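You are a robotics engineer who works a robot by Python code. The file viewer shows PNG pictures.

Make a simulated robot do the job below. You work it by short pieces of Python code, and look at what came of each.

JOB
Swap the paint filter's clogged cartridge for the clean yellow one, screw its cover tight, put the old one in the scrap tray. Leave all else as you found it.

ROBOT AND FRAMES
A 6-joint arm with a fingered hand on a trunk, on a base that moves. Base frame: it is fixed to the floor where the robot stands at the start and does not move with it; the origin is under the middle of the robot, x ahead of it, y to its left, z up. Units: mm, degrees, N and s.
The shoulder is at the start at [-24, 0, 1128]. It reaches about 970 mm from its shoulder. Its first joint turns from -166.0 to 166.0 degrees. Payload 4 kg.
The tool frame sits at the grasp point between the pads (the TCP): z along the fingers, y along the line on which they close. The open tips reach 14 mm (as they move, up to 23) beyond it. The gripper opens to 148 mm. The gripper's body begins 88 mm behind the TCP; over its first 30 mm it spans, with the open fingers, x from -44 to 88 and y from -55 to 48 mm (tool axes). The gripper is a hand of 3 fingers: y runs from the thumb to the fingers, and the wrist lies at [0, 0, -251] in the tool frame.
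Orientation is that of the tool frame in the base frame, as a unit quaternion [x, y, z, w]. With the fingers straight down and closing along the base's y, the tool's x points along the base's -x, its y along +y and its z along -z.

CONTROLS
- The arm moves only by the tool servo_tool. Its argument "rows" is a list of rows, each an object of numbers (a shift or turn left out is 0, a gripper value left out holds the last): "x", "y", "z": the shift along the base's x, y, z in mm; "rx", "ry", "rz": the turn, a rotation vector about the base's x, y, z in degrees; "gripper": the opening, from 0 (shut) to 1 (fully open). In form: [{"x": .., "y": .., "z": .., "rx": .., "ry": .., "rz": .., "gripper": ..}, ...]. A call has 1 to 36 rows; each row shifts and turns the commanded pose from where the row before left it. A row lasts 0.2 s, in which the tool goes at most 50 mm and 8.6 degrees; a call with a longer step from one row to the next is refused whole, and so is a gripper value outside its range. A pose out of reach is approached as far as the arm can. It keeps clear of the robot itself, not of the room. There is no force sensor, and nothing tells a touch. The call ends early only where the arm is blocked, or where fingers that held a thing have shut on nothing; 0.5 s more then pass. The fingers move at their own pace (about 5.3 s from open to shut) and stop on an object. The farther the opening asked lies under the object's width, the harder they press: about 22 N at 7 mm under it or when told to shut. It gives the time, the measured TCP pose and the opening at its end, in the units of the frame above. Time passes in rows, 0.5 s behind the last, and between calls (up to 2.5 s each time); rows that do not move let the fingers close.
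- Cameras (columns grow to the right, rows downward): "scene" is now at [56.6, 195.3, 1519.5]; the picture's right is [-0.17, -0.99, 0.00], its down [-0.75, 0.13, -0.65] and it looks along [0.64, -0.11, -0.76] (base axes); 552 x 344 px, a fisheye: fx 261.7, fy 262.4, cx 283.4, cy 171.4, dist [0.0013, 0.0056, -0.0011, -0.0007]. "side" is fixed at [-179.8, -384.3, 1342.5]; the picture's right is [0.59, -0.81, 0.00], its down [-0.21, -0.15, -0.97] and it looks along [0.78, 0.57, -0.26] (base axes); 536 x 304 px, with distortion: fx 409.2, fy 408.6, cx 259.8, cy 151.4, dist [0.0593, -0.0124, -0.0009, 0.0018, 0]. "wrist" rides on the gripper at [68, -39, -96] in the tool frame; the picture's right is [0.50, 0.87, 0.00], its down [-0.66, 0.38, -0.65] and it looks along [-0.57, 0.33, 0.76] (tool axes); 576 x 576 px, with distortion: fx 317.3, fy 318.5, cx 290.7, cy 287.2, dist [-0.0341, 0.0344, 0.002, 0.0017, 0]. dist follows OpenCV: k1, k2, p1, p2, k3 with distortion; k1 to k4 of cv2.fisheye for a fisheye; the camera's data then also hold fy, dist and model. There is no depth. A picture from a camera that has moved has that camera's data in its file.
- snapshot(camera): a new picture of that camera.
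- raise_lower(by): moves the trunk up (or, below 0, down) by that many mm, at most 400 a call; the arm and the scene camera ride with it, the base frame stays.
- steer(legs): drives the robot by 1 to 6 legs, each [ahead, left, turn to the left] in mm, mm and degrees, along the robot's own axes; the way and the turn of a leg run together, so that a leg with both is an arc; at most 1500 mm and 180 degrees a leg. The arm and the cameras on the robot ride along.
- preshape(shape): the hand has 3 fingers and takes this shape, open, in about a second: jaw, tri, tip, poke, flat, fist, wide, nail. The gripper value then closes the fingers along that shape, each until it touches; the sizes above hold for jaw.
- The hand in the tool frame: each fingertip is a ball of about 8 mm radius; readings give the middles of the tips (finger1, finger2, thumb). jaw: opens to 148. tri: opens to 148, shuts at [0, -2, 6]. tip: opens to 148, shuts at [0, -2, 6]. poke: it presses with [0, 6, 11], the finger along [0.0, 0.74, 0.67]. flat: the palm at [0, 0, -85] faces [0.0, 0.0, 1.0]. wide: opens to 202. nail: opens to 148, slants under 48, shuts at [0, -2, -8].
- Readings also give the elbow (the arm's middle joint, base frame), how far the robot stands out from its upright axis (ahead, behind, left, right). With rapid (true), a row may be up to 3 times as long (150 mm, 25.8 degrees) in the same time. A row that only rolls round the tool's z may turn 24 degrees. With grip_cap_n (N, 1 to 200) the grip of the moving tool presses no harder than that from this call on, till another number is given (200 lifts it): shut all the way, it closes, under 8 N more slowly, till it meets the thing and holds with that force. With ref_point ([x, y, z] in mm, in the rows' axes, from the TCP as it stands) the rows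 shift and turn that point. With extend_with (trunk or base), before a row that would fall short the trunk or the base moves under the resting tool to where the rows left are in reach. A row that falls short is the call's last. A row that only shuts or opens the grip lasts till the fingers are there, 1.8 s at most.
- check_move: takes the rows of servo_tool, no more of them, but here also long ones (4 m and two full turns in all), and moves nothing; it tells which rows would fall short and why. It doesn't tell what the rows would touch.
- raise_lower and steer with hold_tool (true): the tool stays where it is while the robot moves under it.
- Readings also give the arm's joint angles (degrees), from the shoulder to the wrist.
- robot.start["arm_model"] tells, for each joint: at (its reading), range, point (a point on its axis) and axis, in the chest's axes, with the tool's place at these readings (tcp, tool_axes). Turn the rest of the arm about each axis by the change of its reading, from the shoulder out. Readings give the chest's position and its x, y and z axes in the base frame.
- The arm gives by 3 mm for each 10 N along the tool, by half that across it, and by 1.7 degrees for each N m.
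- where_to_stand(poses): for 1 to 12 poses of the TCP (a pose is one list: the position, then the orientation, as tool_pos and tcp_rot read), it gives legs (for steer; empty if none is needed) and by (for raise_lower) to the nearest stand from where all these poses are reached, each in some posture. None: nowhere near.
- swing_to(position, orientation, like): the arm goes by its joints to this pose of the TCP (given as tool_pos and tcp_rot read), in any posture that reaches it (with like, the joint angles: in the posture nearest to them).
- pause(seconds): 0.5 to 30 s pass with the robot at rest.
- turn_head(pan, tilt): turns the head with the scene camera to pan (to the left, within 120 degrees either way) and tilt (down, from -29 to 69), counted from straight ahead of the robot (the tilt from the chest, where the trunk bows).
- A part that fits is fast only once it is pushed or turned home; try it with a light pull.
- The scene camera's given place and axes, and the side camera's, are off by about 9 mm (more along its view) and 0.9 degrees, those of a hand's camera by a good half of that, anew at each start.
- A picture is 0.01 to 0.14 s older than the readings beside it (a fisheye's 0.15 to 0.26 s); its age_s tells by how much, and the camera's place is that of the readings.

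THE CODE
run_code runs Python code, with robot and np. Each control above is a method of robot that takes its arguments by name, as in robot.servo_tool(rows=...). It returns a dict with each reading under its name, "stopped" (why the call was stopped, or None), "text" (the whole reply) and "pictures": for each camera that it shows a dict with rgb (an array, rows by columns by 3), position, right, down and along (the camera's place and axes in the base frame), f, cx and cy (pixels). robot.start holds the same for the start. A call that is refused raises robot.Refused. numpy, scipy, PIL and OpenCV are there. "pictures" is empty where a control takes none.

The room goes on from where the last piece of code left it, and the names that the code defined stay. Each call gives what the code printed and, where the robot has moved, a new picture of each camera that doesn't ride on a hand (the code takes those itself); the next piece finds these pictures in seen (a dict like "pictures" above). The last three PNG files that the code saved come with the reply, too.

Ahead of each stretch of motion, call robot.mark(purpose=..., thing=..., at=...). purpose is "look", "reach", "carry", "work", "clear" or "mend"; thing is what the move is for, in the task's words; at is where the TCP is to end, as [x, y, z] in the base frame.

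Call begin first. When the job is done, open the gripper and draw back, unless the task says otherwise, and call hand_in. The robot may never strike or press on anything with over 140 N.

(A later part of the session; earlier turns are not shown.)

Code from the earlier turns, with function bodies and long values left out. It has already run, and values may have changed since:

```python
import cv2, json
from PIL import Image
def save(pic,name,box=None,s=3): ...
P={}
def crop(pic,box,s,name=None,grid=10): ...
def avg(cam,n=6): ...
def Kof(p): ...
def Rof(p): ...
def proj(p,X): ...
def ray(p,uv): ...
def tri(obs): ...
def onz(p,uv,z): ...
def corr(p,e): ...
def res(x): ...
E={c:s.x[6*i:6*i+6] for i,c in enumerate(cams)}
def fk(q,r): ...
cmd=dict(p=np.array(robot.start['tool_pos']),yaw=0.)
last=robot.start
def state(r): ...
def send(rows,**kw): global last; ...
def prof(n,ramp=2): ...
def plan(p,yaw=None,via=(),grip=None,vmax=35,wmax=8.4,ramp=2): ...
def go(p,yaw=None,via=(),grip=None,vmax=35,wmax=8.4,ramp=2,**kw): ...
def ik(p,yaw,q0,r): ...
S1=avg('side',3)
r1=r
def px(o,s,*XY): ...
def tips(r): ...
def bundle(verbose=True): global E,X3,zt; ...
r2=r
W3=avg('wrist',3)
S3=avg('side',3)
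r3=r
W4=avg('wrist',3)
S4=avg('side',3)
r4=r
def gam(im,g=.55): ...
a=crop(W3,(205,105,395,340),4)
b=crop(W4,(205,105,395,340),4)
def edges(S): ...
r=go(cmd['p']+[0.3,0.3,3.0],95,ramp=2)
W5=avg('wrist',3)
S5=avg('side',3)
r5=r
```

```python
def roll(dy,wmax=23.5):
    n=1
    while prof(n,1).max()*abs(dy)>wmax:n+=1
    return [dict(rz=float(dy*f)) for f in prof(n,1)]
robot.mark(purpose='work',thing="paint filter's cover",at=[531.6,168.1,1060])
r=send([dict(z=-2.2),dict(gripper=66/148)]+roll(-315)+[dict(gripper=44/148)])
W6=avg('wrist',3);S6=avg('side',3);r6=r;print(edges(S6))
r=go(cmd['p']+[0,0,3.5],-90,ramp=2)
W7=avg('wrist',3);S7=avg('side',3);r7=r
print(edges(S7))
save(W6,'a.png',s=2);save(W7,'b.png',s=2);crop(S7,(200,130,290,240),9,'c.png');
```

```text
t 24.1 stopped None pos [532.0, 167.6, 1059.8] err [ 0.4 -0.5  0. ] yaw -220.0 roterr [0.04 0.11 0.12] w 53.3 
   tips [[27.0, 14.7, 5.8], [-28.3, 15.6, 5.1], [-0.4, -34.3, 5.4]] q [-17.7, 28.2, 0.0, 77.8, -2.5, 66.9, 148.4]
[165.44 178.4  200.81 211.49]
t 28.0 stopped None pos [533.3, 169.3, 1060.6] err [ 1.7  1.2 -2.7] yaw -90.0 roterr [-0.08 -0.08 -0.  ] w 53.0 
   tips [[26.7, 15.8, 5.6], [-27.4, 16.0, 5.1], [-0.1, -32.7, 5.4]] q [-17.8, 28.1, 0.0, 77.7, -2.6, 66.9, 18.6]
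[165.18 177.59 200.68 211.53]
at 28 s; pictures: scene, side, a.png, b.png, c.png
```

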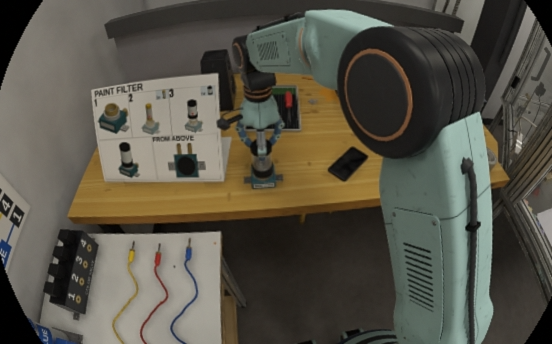

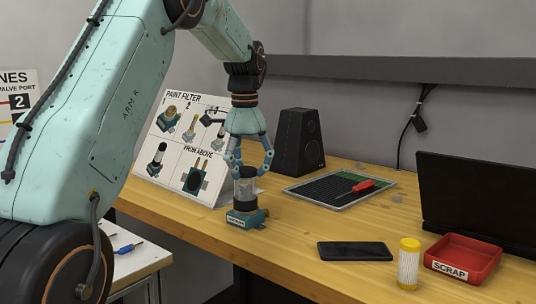

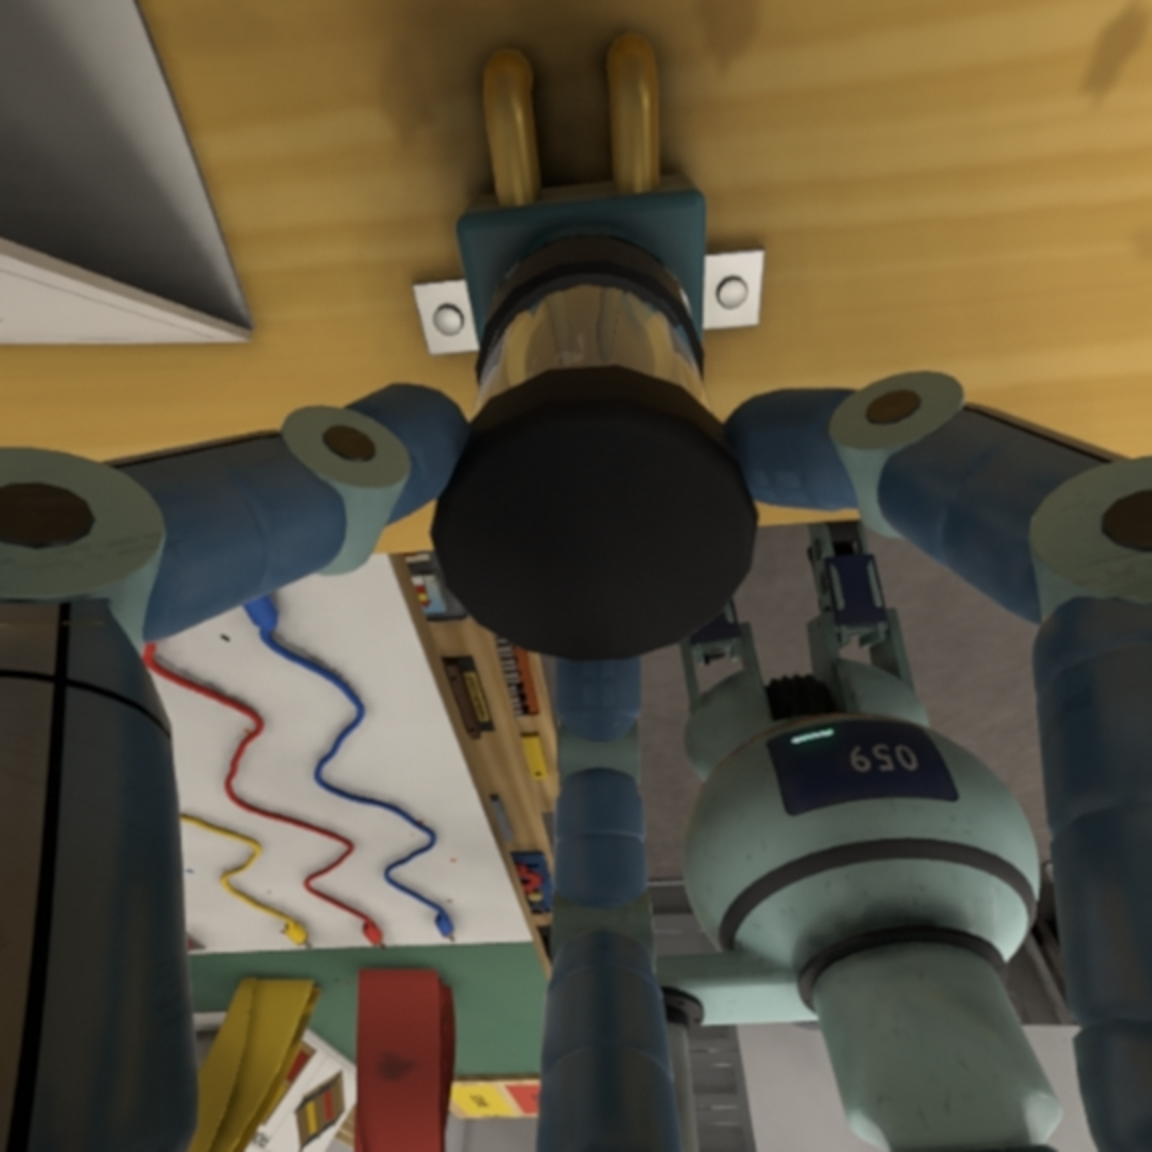

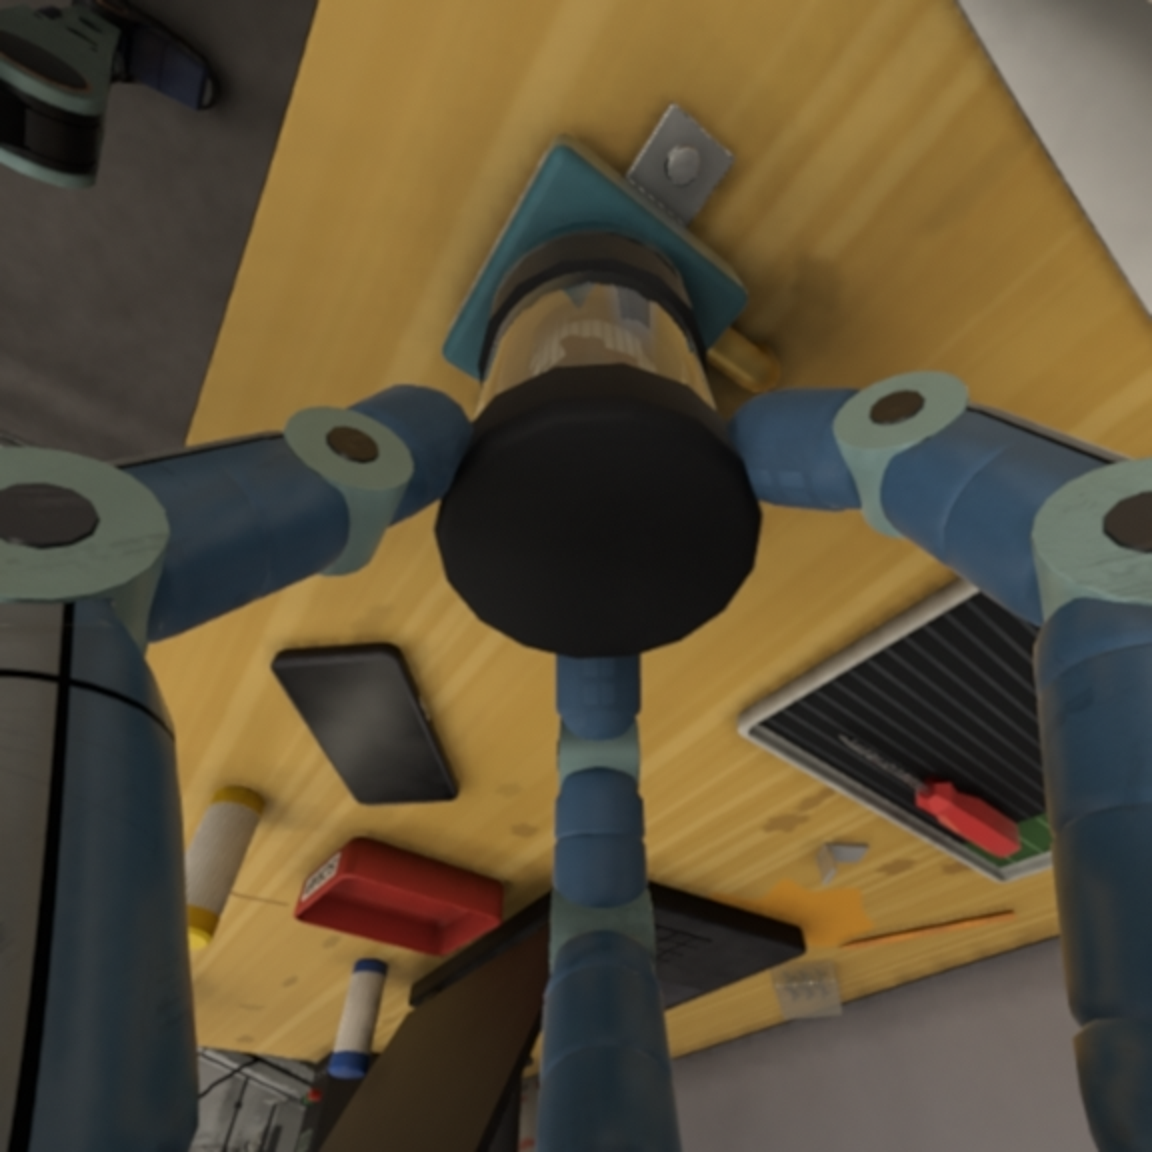

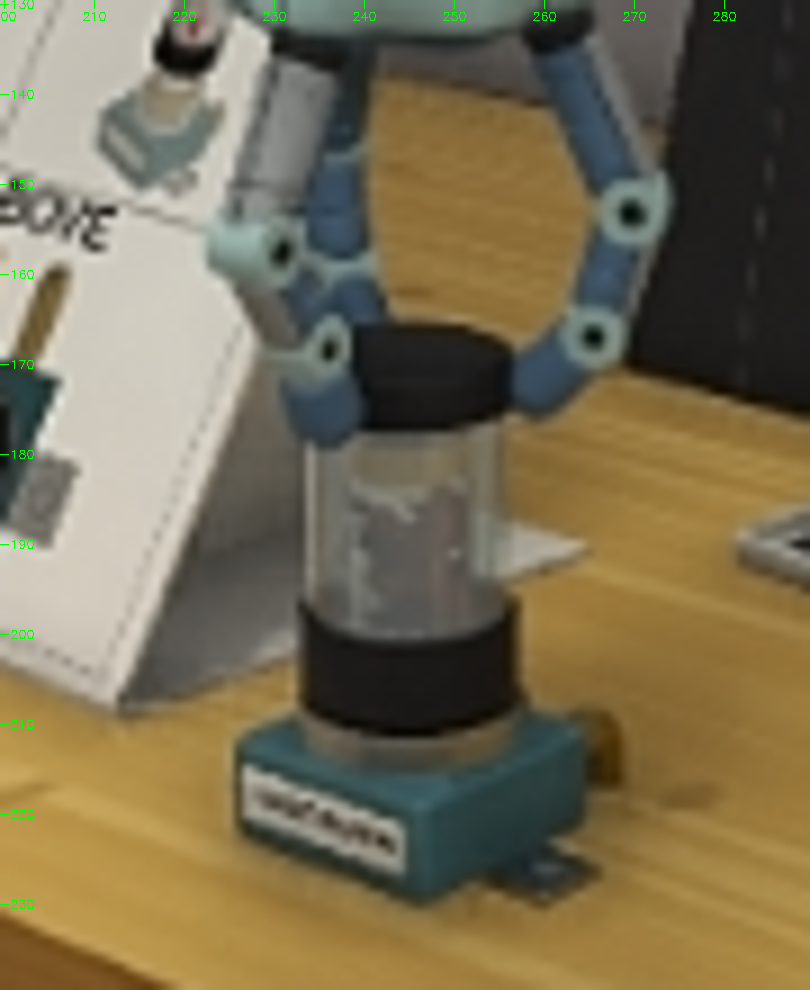

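```python
r=go(cmd['p']+[0,0,0.6],10,ramp=1)
W8=avg('wrist',3);S8=avg('side',3);r8=r
print(edges(S8))
if r['tool_pos'][2]-cmd['p'][2]<-1.5:
    r=go(cmd['p']+[0,0,0.5],96,ramp=1)
    W9=avg('wrist',3);S9=avg('side',3);r9=r
    print(edges(S9));save(W9,'b.png',s=2);crop(S9,(200,130,290,240),9,'c.png');
else: crop(S8,(200,130,290,240),9,'c.png');
save(W8,'a.png',s=2)
```

```text
t 31.2 stopped None pos [532.2, 171.1, 1060.7] err [ 0.6  3.  -3.2] yaw 10.0 roterr [ 0.01 -0.11  0.21] w 53.0 
   tips [[26.7, 15.8, 5.6], [-27.8, 16.4, 5.7], [-0.1, -32.7, 5.4]] q [-17.8, 28.0, 0.0, 77.8, -2.4, 67.0, -81.7]
[164.77 177.5  200.71 211.53]
t 34.0 stopped None pos [531.4, 167.9, 1063.2] err [-0.2 -0.2 -1.2] yaw 96.0 roterr [-0.09  0.08  0.08] w 52.9 
   tips [[27.0, 15.3, 5.5], [-28.3, 15.0, 5.2], [0.3, -34.0, 4.6]] q [-17.7, 28.0, 0.0, 77.7, -2.4, 67.3, -167.7]
[164.41 177.34 200.44 211.52]
at 34 s; pictures: scene, side, b.png, c.png, a.png
```

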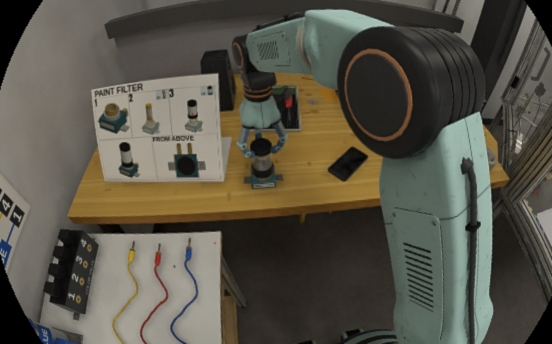

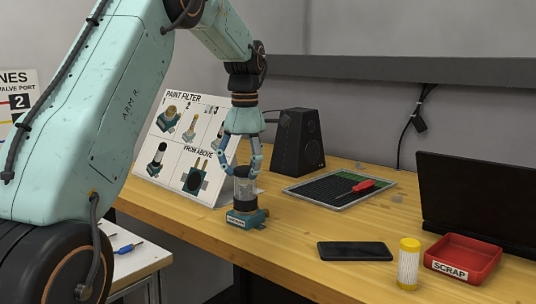

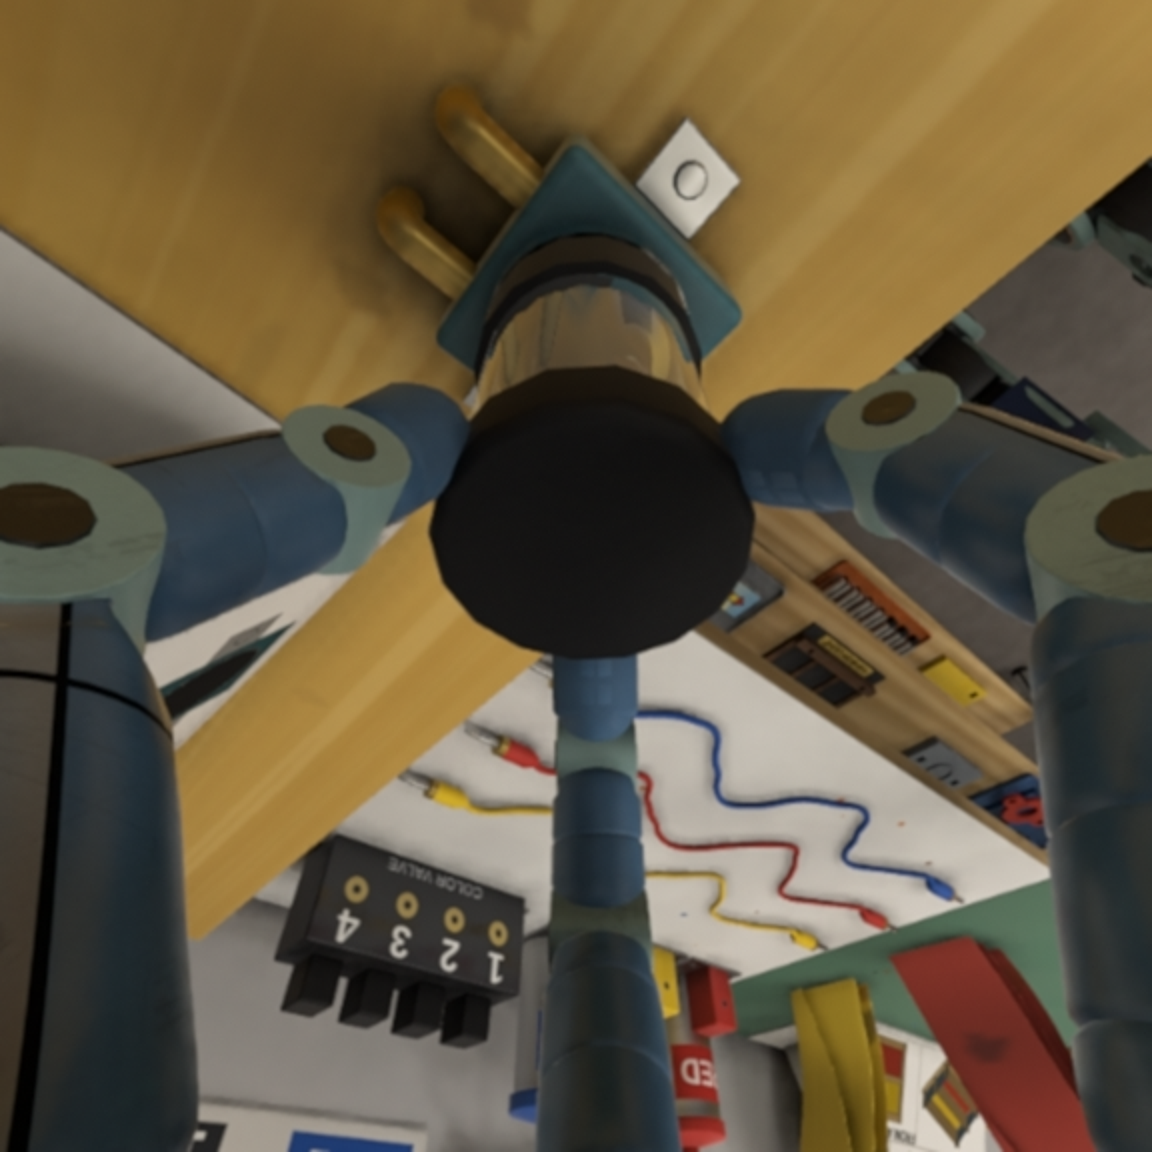

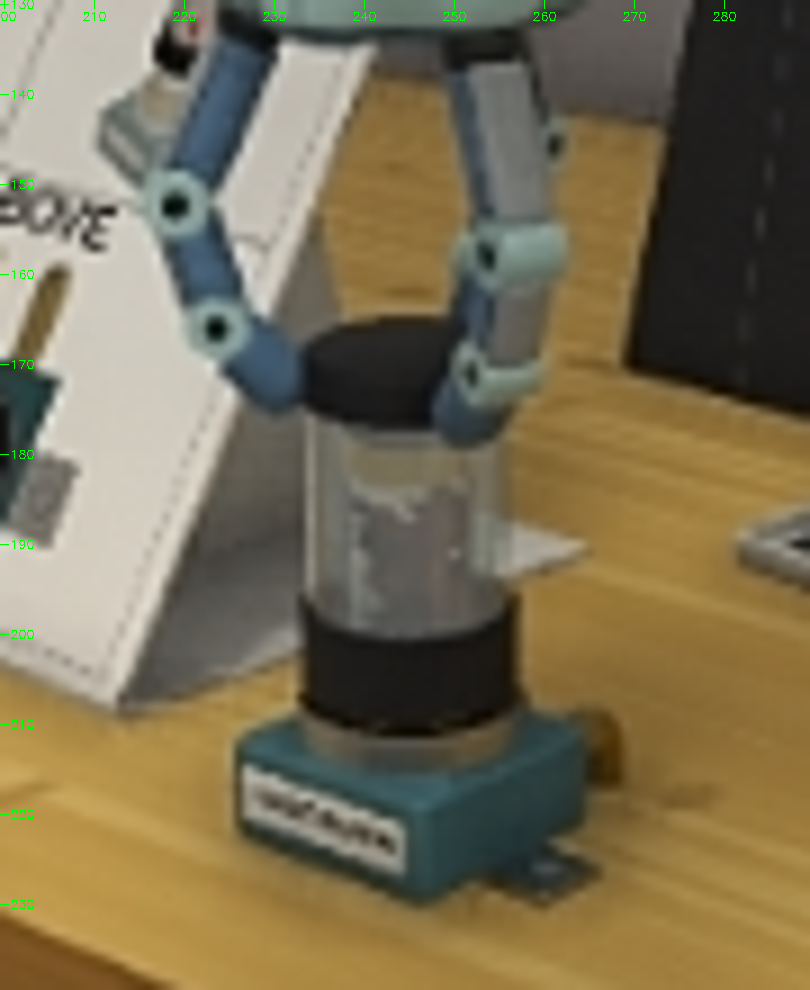

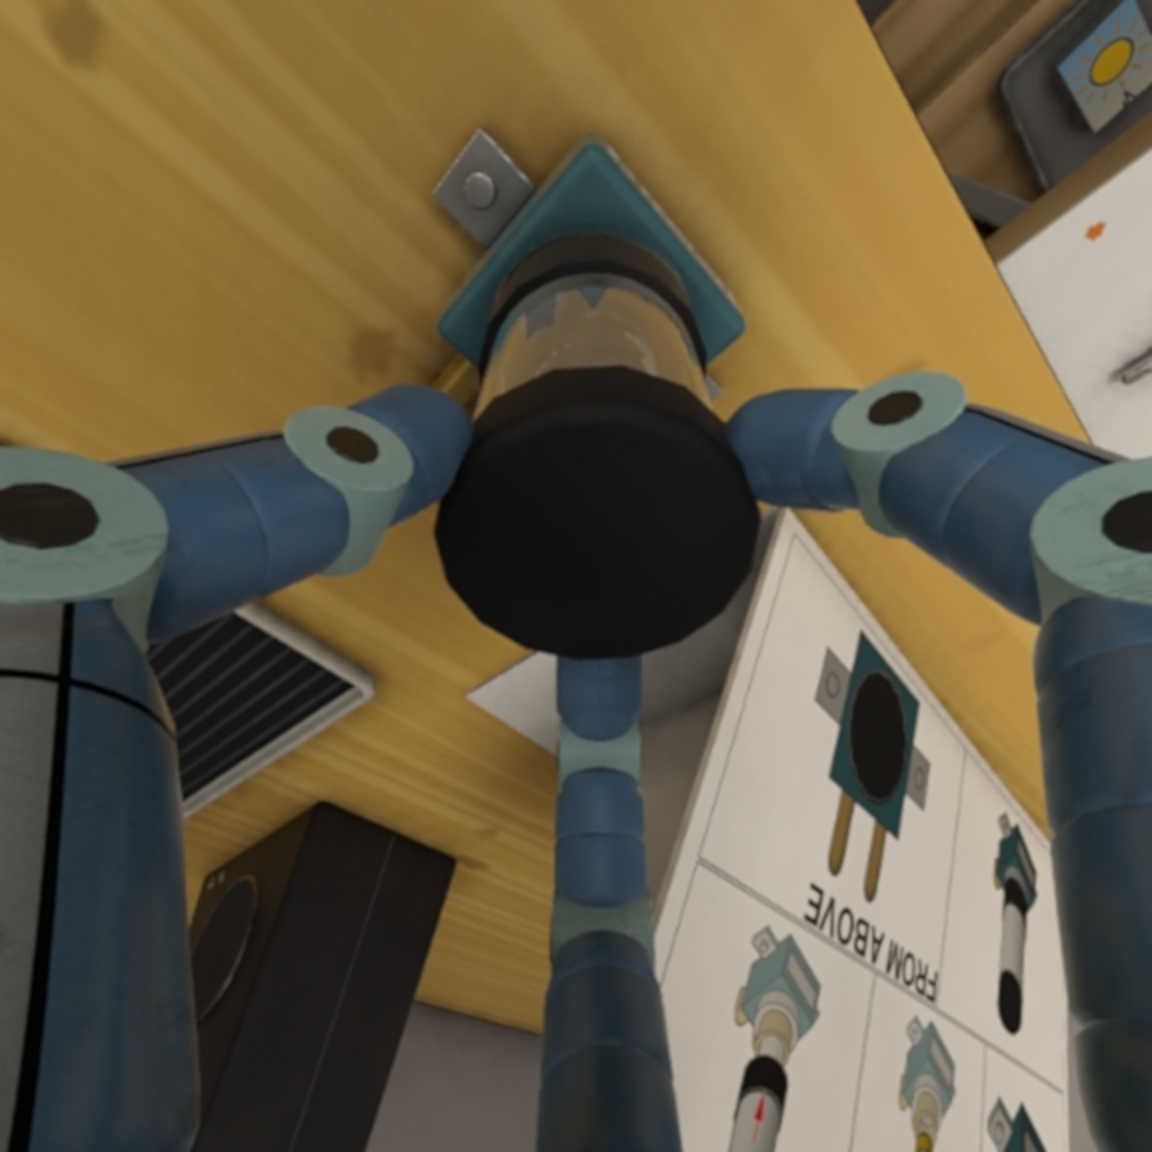

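```python
robot.mark(purpose='work',thing="paint filter's cover",at=[531.8,168.6,1065])
r=send([dict(x=.2,y=.5,z=-2.8),dict(gripper=66/148)]+roll(-315)+[dict(gripper=44/148)])
W10=avg('wrist',3);S10=avg('side',3);r10=r;print(edges(S10))
r=go(cmd['p']+[0,0,3.5],-99,ramp=2)
W11=avg('wrist',3);S11=avg('side',3);r11=r
print(edges(S11))
save(W11,'b.png',s=2);Image.fromarray(np.hstack([crop(S,(215,145,275,235),10) for S in (S10,S11)])).save('c.png');
```

```text
t 39.5 stopped None pos [530.7, 167.4, 1060.3] err [-1.1 -1.2 -1.3] yaw -219.0 roterr [0.   0.   0.21] w 53.0 
   tips [[27.3, 15.9, 5.1], [-27.2, 16.2, 4.8], [-1.1, -32.9, 4.0]] q [-17.7, 28.2, 0.0, 77.7, -2.5, 67.0, 147.3]
[164.45 177.32 200.43 211.53]
t 43.3 stopped None pos [532.9, 168.7, 1060.9] err [ 1.1  0.1 -4.2] yaw -99.0 roterr [ 0.22 -0.26  0.08] w 52.9 
   tips [[27.3, 15.9, 5.1], [-27.2, 16.2, 4.8], [-1.1, -32.9, 4.0]] q [-17.7, 28.2, 0.0, 77.5, -2.3, 67.0, 27.3]
[164.55 176.8  200.14 211.66]
at 43 s; pictures: scene, side, b.png, c.png
```

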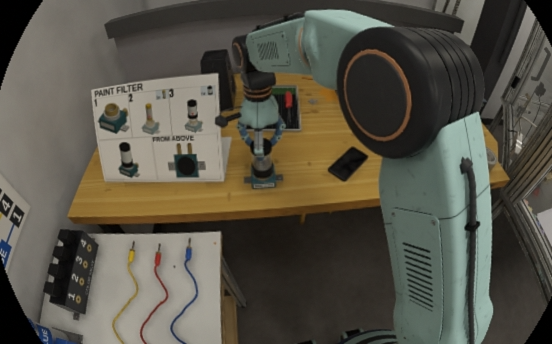

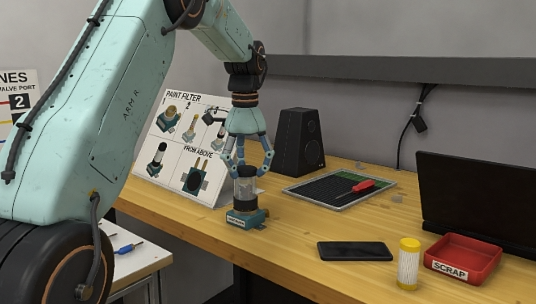

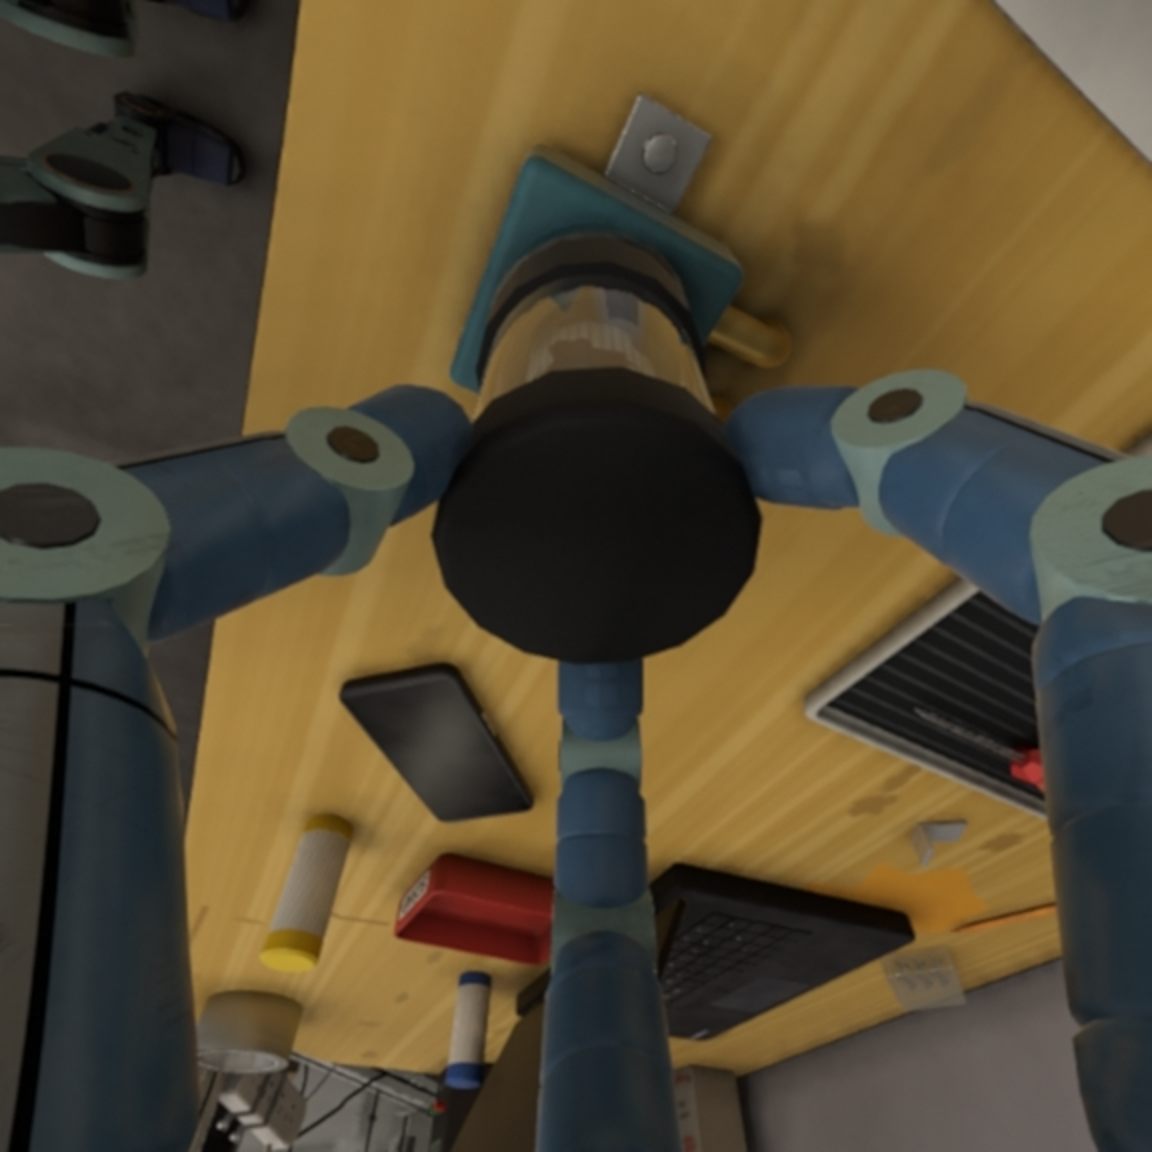

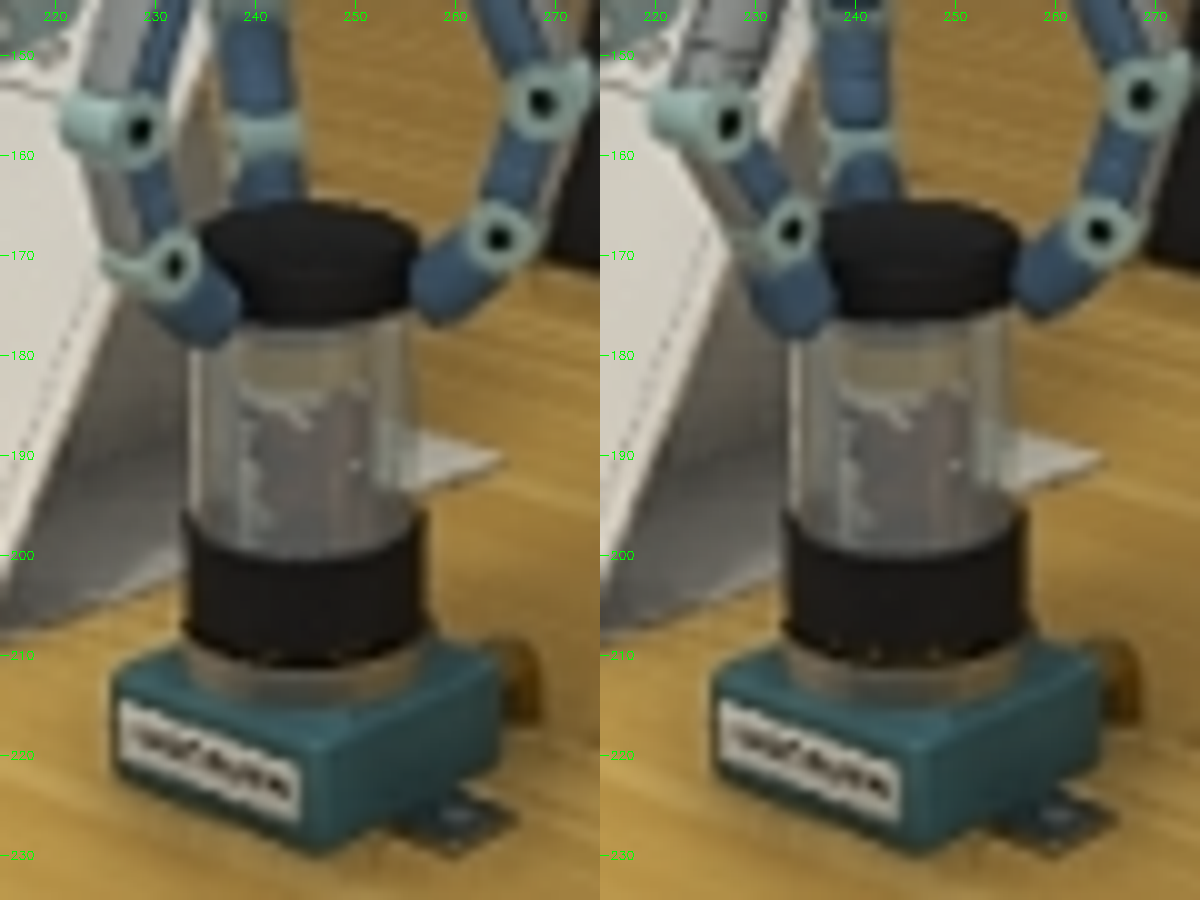

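```python
r=go(cmd['p']+[0,0,0.6],0,ramp=1)
W12=avg('wrist',3);S12=avg('side',3);r12=r;print(edges(S12));SS=[S12]
if edges(S12)[1]>176.0:
    r=go(cmd['p']+[0,0,0.6],96,ramp=1)
    W13=avg('wrist',3);S13=avg('side',3);r13=r
    print(edges(S13));SS.append(S13)
Image.fromarray(np.hstack([crop(S,(215,145,275,235),10) for S in SS])).save('c.png');
```

```text
t 46.4 stopped None pos [530.4, 170.4, 1061.1] err [-1.4  1.8 -4.6] yaw 0.0 roterr [0.   0.11 0.11] w 53.0 
   tips [[27.3, 15.9, 5.1], [-28.2, 16.0, 4.5], [-1.1, -32.9, 4.0]] q [-17.9, 28.1, 0.0, 77.5, -2.4, 67.4, -71.5]
[164.28 176.64 199.82 211.48]
t 49.3 stopped None pos [529.6, 168.9, 1063.3] err [-2.2  0.3 -3. ] yaw 96.0 roterr [-0.09  0.24  0.  ] w 52.6 
   tips [[26.6, 14.9, 5.5], [-28.2, 16.0, 4.5], [0.4, -35.2, 4.6]] q [-17.7, 28.2, 0.0, 77.4, -2.4, 67.7, -167.5]
[163.6  176.41 199.65 211.45]
at 49 s; pictures: scene, side, c.png
```

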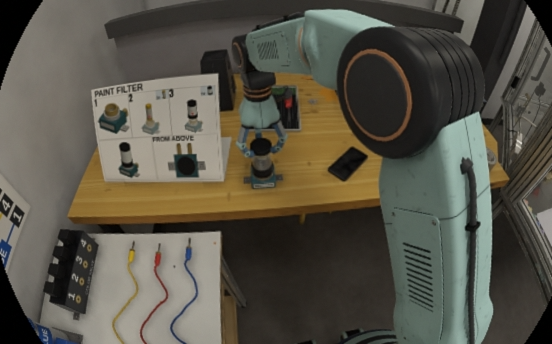

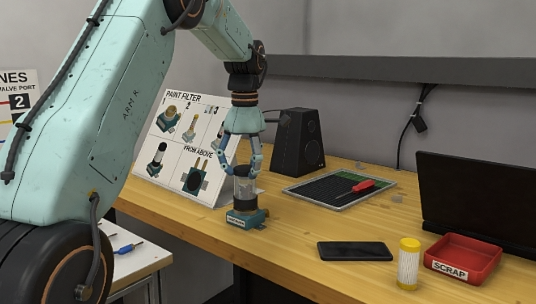

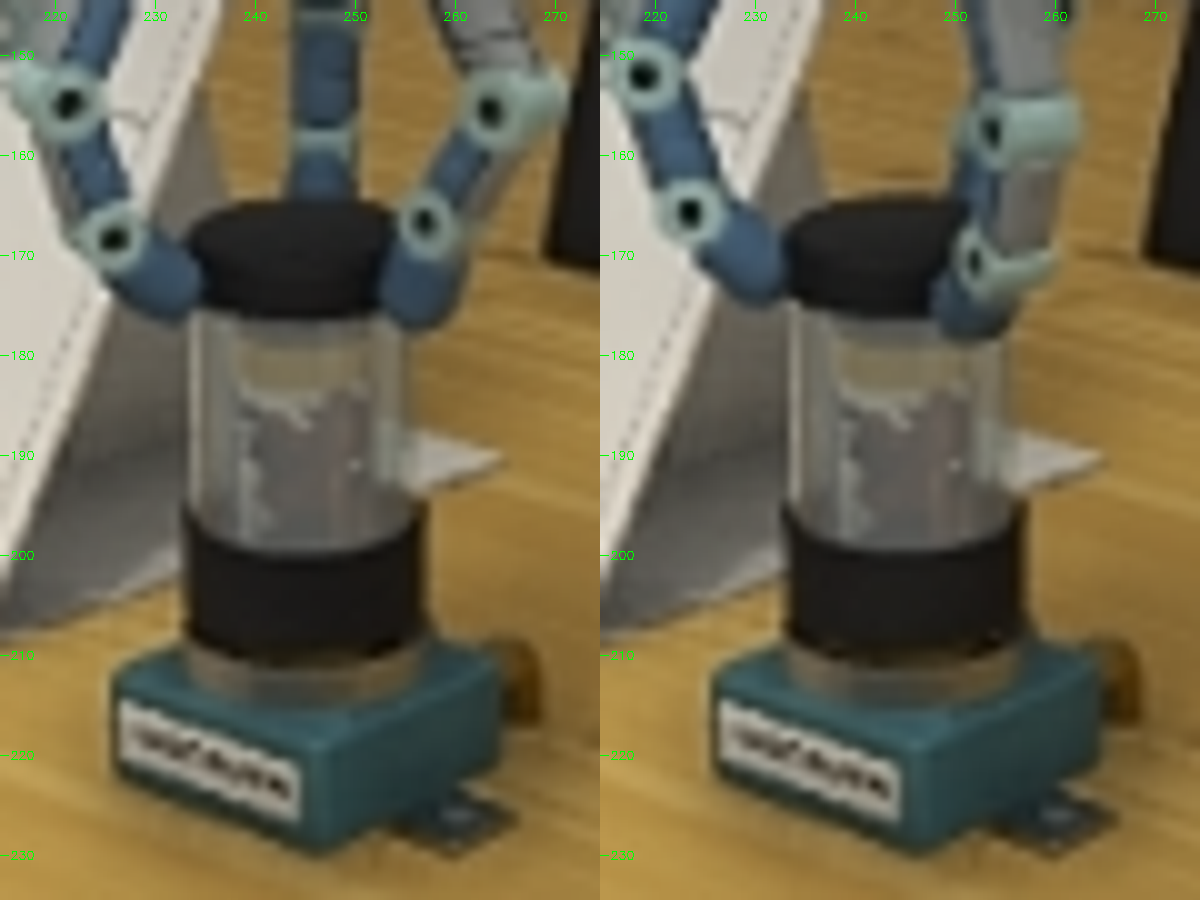

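```python
robot.mark(purpose='work',thing="paint filter's cover",at=[531.6,168.6,1068])
r=send([dict(x=-.2,z=-2.8),dict(gripper=66/148)]+roll(-315)+[dict(gripper=44/148)])
W14=avg('wrist',3);S14=avg('side',3);r14=r;print(edges(S14))
r=send([dict(rz=4,z=1.5),dict(rz=8,z=2.2)]+roll(143,18))
W15=avg('wrist',3);S15=avg('side',3);r15=r
print(edges(S15))
Image.fromarray(np.hstack([crop(S,(215,145,275,235),10) for S in (S14,S15)])).save('c.png');
```

```text
t 54.9 stopped None pos [531.5, 168.4, 1061.0] err [-0.1 -0.2 -2.5] yaw -219.0 roterr [0.  0.  0.1] w 53.4 
   tips [[27.5, 16.3, 4.8], [-28.2, 16.0, 4.5], [0.4, -35.2, 4.6]] q [-17.6, 28.1, 0.0, 77.7, -2.3, 67.0, 147.3]
[163.74 176.52 199.71 211.45]
t 57.5 stopped None pos [533.0, 167.9, 1065.7] err [ 1.4 -0.7 -1.5] yaw -64.0 roterr [-0.06 -0.1   0.24] w 53.3 
   tips [[27.9, 16.7, 5.2], [-28.2, 16.0, 4.5], [0.1, -32.9, 4.5]] q [-17.8, 27.9, 0.0, 77.5, -2.7, 67.4, -7.5]
[162.53 178.91 198.27 210.49]
at 58 s; pictures: scene, side, c.png
```

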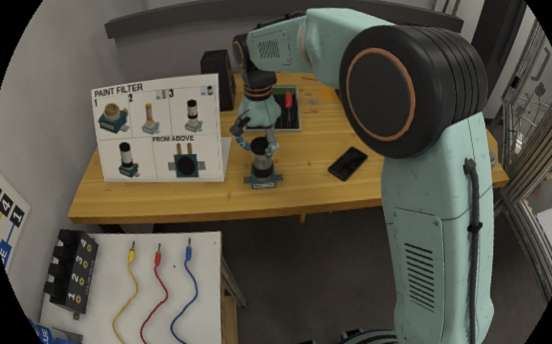

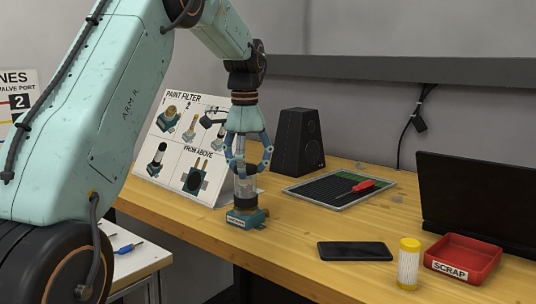

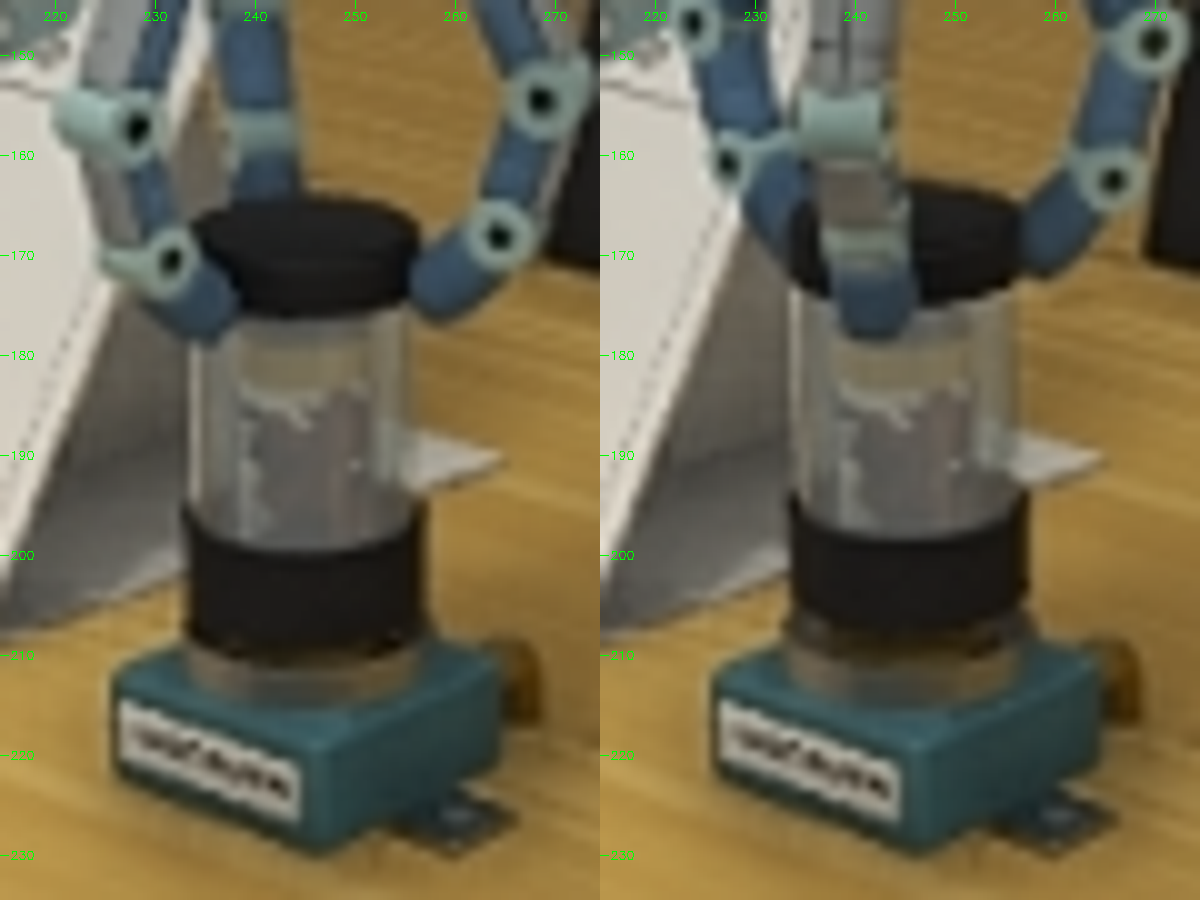

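```python
def cyl(c,r,z,n=60):
    t=np.linspace(0,2*np.pi,n);return np.c_[c[0]+r*np.cos(t),c[1]+r*np.sin(t),np.full(n,z)]
def over(pic,cam,box,s,curves,name=None):
    im=crop(pic,box,s);q=corr(pic,E[cam])
    for C in curves:
        uv=(proj(q,C)-box[:2]+.5)*s
        cv2.polylines(im,[(uv*16).astype(np.int32)],False,(255,0,255),1,cv2.LINE_AA,4)
    if name: Image.fromarray(im).save(name)
    return im
F=X3['cover'][:2]
a=over(S1,'side',(215,150,275,235),12,[cyl(F,27.3,1059.7),cyl(F,27.3,1046),cyl(F,28.5,991),cyl(F,28.5,966)])
b=over(S15,'side',(215,150,275,235),12,[cyl(F,16,1040),cyl(F,16,1028),cyl(F,28.5,975)])
Image.fromarray(np.hstack([a,b])).save('a.png')
Qs=corr(P['side'],E['side']);Qw=corr(P['wrist'],E['wrist']);Qc=corr(P['scene'],E['scene'])
print(onz(Qs,[(416.3,151),(535,168)],1131),onz(Qw,[(188,413),(56,377)],1131),onz(Qc,[(370,87),(425,90)],1131))
for z in(955,960,965):print(z,onz(Qw,[(130,219),(201,257),(162,310),(101,281)],z)[:,:2].ravel(),onz(Qs,[(480,273),(422,251),(449,231),(503,248)],z)[:,:2].ravel())
for rr in (r1,r2,r3,r4,r5,r6,r7,r8,r9,r10,r11,r12,r13,r14,r15): print(rr['tool_pos'],fk(rr['joint angles'],rr)[0])
```

```text
[[ 650.56 -170.2  1131.  ]
 [ 648.05 -361.6  1131.  ]] [[ 649.33 -169.27 1131.  ]
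 [ 645.47 -306.59 1131.  ]] [[ 655.55 -172.31 1131.  ]
 [ 636.46 -370.14 1131.  ]]
955 [ 560.68 -318.02  572.1  -219.95  700.97 -239.63  686.2  -334.14] [ 565.44 -313.53  585.91 -214.33  708.12 -235.47  690.34 -333.18]
960 [ 556.91 -316.9   568.17 -220.21  695.23 -239.61  680.67 -332.8 ] [ 555.84 -314.41  576.05 -216.51  696.67 -237.38  679.12 -333.81]
965 [ 553.14 -315.78  564.24 -220.46  689.49 -239.59  675.14 -331.45] [ 546.24 -315.3   566.18 -218.68  685.21 -239.28  667.9  -334.44]
[525.5, 168.1, 1115.0] [ 526.87  170.23 1115.84]
[532.5, 168.3, 1058.4] [ 532.47  168.37 1058.72]
[532.5, 168.6, 1058.1] [ 532.34  168.44 1058.06]
[533.1, 169.5, 1057.7] [ 533.66  168.81 1059.92]
[530.4, 167.9, 1059.7] [ 530.83  167.33 1060.59]
[532.0, 167.6, 1059.8] [ 531.84  167.62 1060.54]
[533.3, 169.3, 1060.6] [ 533.54  169.46 1061.72]
[532.2, 171.1, 1060.7] [ 531.97  169.7  1062.38]
[531.4, 167.9, 1063.2] [ 531.56  168.29 1062.96]
[530.7, 167.4, 1060.3] [ 531.52  167.04 1060.18]
[532.9, 168.7, 1060.9] [ 534.02  169.51 1061.74]
[530.4, 170.4, 1061.1] [ 531.77  170.72 1062.88]
[529.6, 168.9, 1063.3] [ 530.8   167.47 1062.71]
[531.5, 168.4, 1061.0] [ 532.34  167.53 1061.94]
[533.0, 167.9, 1065.7] [ 532.01  167.78 1065.14]
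at 58 s; pictures: a.png
```

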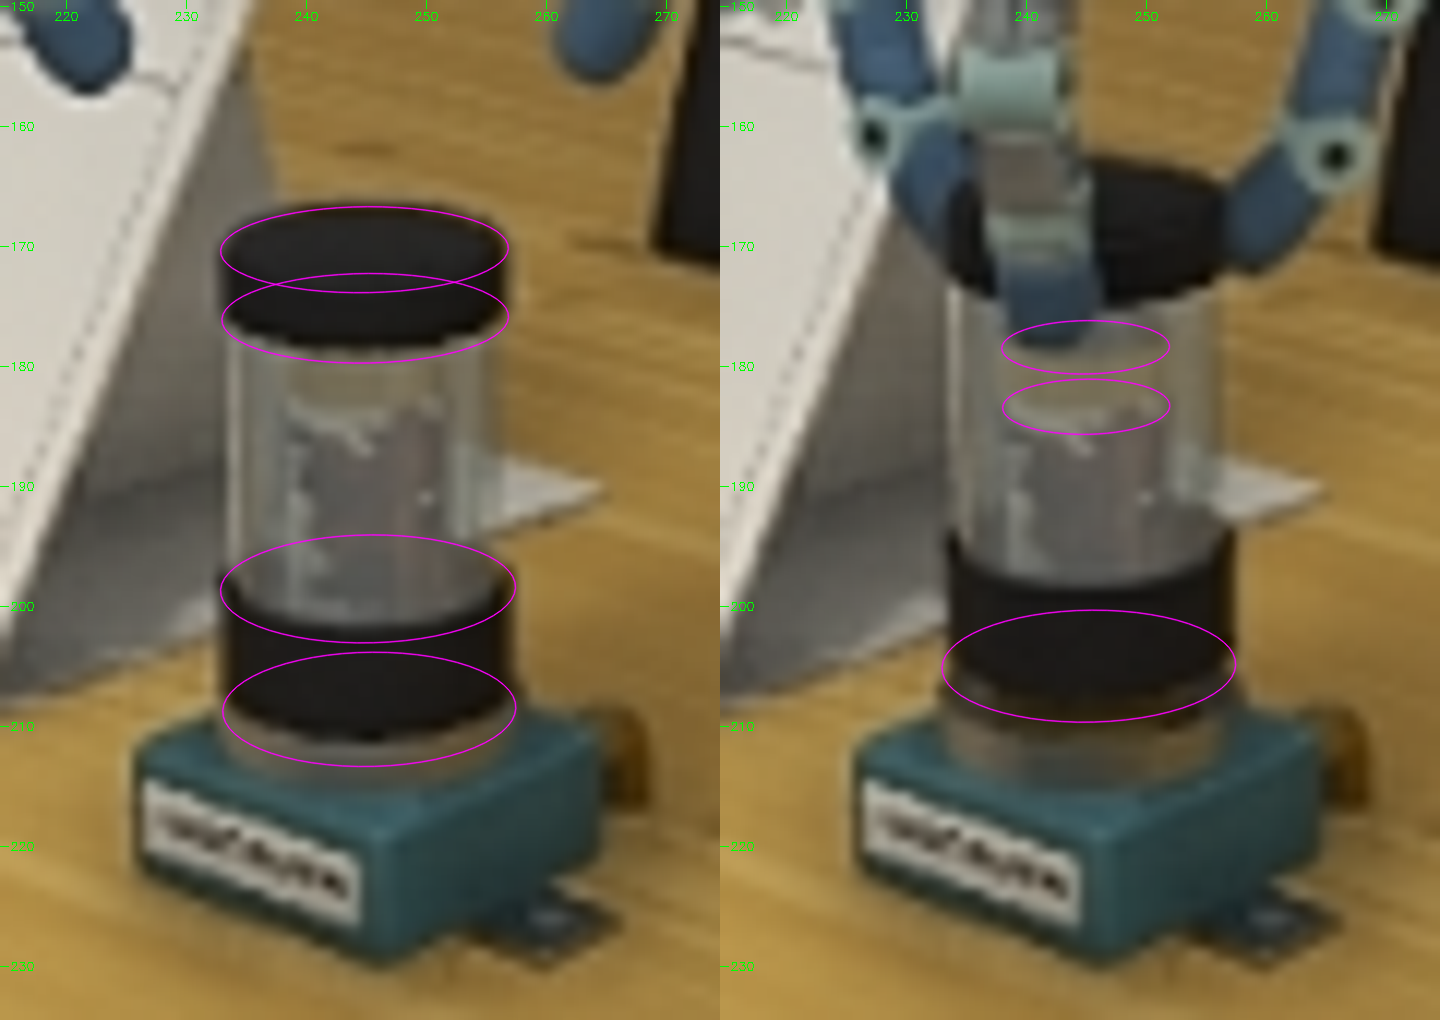

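```python
def sync(r=None):
    r=r or last;cmd['p']=(np.array(r['tool_pos'])+fk(r['joint angles'],r)[0])/2
def path(wps,rad=25,vmax=35,v0=6,v1=4,acc=8,yaw=None,grip=None,ywin=(0,1)):
    Pn=[cmd['p']]+[np.array(w,float) for w in wps];B=[Pn[0]]
    rad=np.broadcast_to(rad,(max(len(Pn)-2,1),))
    for i in range(1,len(Pn)-1):
        a,b,c=Pn[i-1:i+2];la=np.linalg.norm(b-a);lc=np.linalg.norm(c-b)
        A=b+(a-b)/la*min(rad[i-1],la*(1 if i==1 else .5));C=b+(c-b)/lc*min(rad[i-1],lc*(1 if i==len(Pn)-2 else .5))
        B+=[(1-t)**2*A+2*t*(1-t)*b+t*t*C for t in np.linspace(0,1,20)]
    B=np.array(B+[Pn[-1]]);L=np.r_[0,np.cumsum(np.linalg.norm(np.diff(B,axis=0),axis=1)+1e-9)]
    dy=0 if yaw is None else yaw-cmd['yaw']
    for n in range(1,60):
        v=np.array([min(vmax,v0+acc*i,v1+acc*(n-1-i)) for i in range(n)],float)
        t=(np.arange(n)+.5)/n;idx=np.where((t>=ywin[0])&(t<=ywin[1]))[0]
        if len(idx)==0: continue
        w=np.zeros(n);w[idx]=prof(len(idx),1)
        if v.sum()>=L[-1] and w.max()*abs(dy)<=8.4:break
    S=np.r_[0,np.cumsum(v)]/v.sum()*L[-1]
    D=np.diff(np.stack([np.interp(S,L,B[:,k]) for k in range(3)],1),axis=0)
    rows=[dict(x=float(d[0]),y=float(d[1]),z=float(d[2]),rz=float(dy*f)) for d,f in zip(D,w)]
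    if grip is not None: rows[0]['gripper']=grip/148
    return rows
sync();p=cmd['p'].copy()
robot.mark(purpose='carry',thing="paint filter's cover",at=[618,85,1015])
rows=path([p+[0,0,92],[618,85,1135],[618,85,1014.5]],rad=[20,50],vmax=26,v0=5,v1=3,acc=6)
print(np.cumsum([[w['x'],w['y'],w['z']] for w in rows],0)+p)
r=send(rows)
W16=avg('wrist',3);S16=avg('side',3);C16=avg('scene',3);r16=r
save(W16,'b.png',s=2);crop(S16,(215,140,345,240),10,'c.png');
```

```text
[[ 532.5   167.84 1070.38]
 [ 532.5   167.84 1081.29]
 [ 532.5   167.84 1098.15]
 [ 532.5   167.84 1120.97]
 [ 533.57  166.81 1146.58]
 [ 549.68  151.2  1152.92]
 [ 567.88  133.56 1148.14]
 [ 586.06  115.94 1143.25]
 [ 602.9    99.63 1132.93]
 [ 614.31   88.57 1113.02]
 [ 617.95   85.05 1087.9 ]
 [ 618.     85.   1062.11]
 [ 618.     85.   1041.28]
 [ 618.     85.   1026.4 ]
 [ 618.     85.   1017.48]
 [ 618.     85.   1014.5 ]]
t 60.9 stopped None pos [617.4, 84.8, 1016.4] err [-0.6 -0.2  1.9] yaw -64.0 roterr [-0.26  0.02 -0.01] w 53.4 
   tips [[27.4, 16.0, 5.4], [-28.2, 16.0, 4.5], [0.1, -32.9, 4.5]] q [-7.9, 41.6, 0.0, 60.5, -1.3, 70.6, -17.7]
at 61 s; pictures: scene, side, b.png, c.png
```

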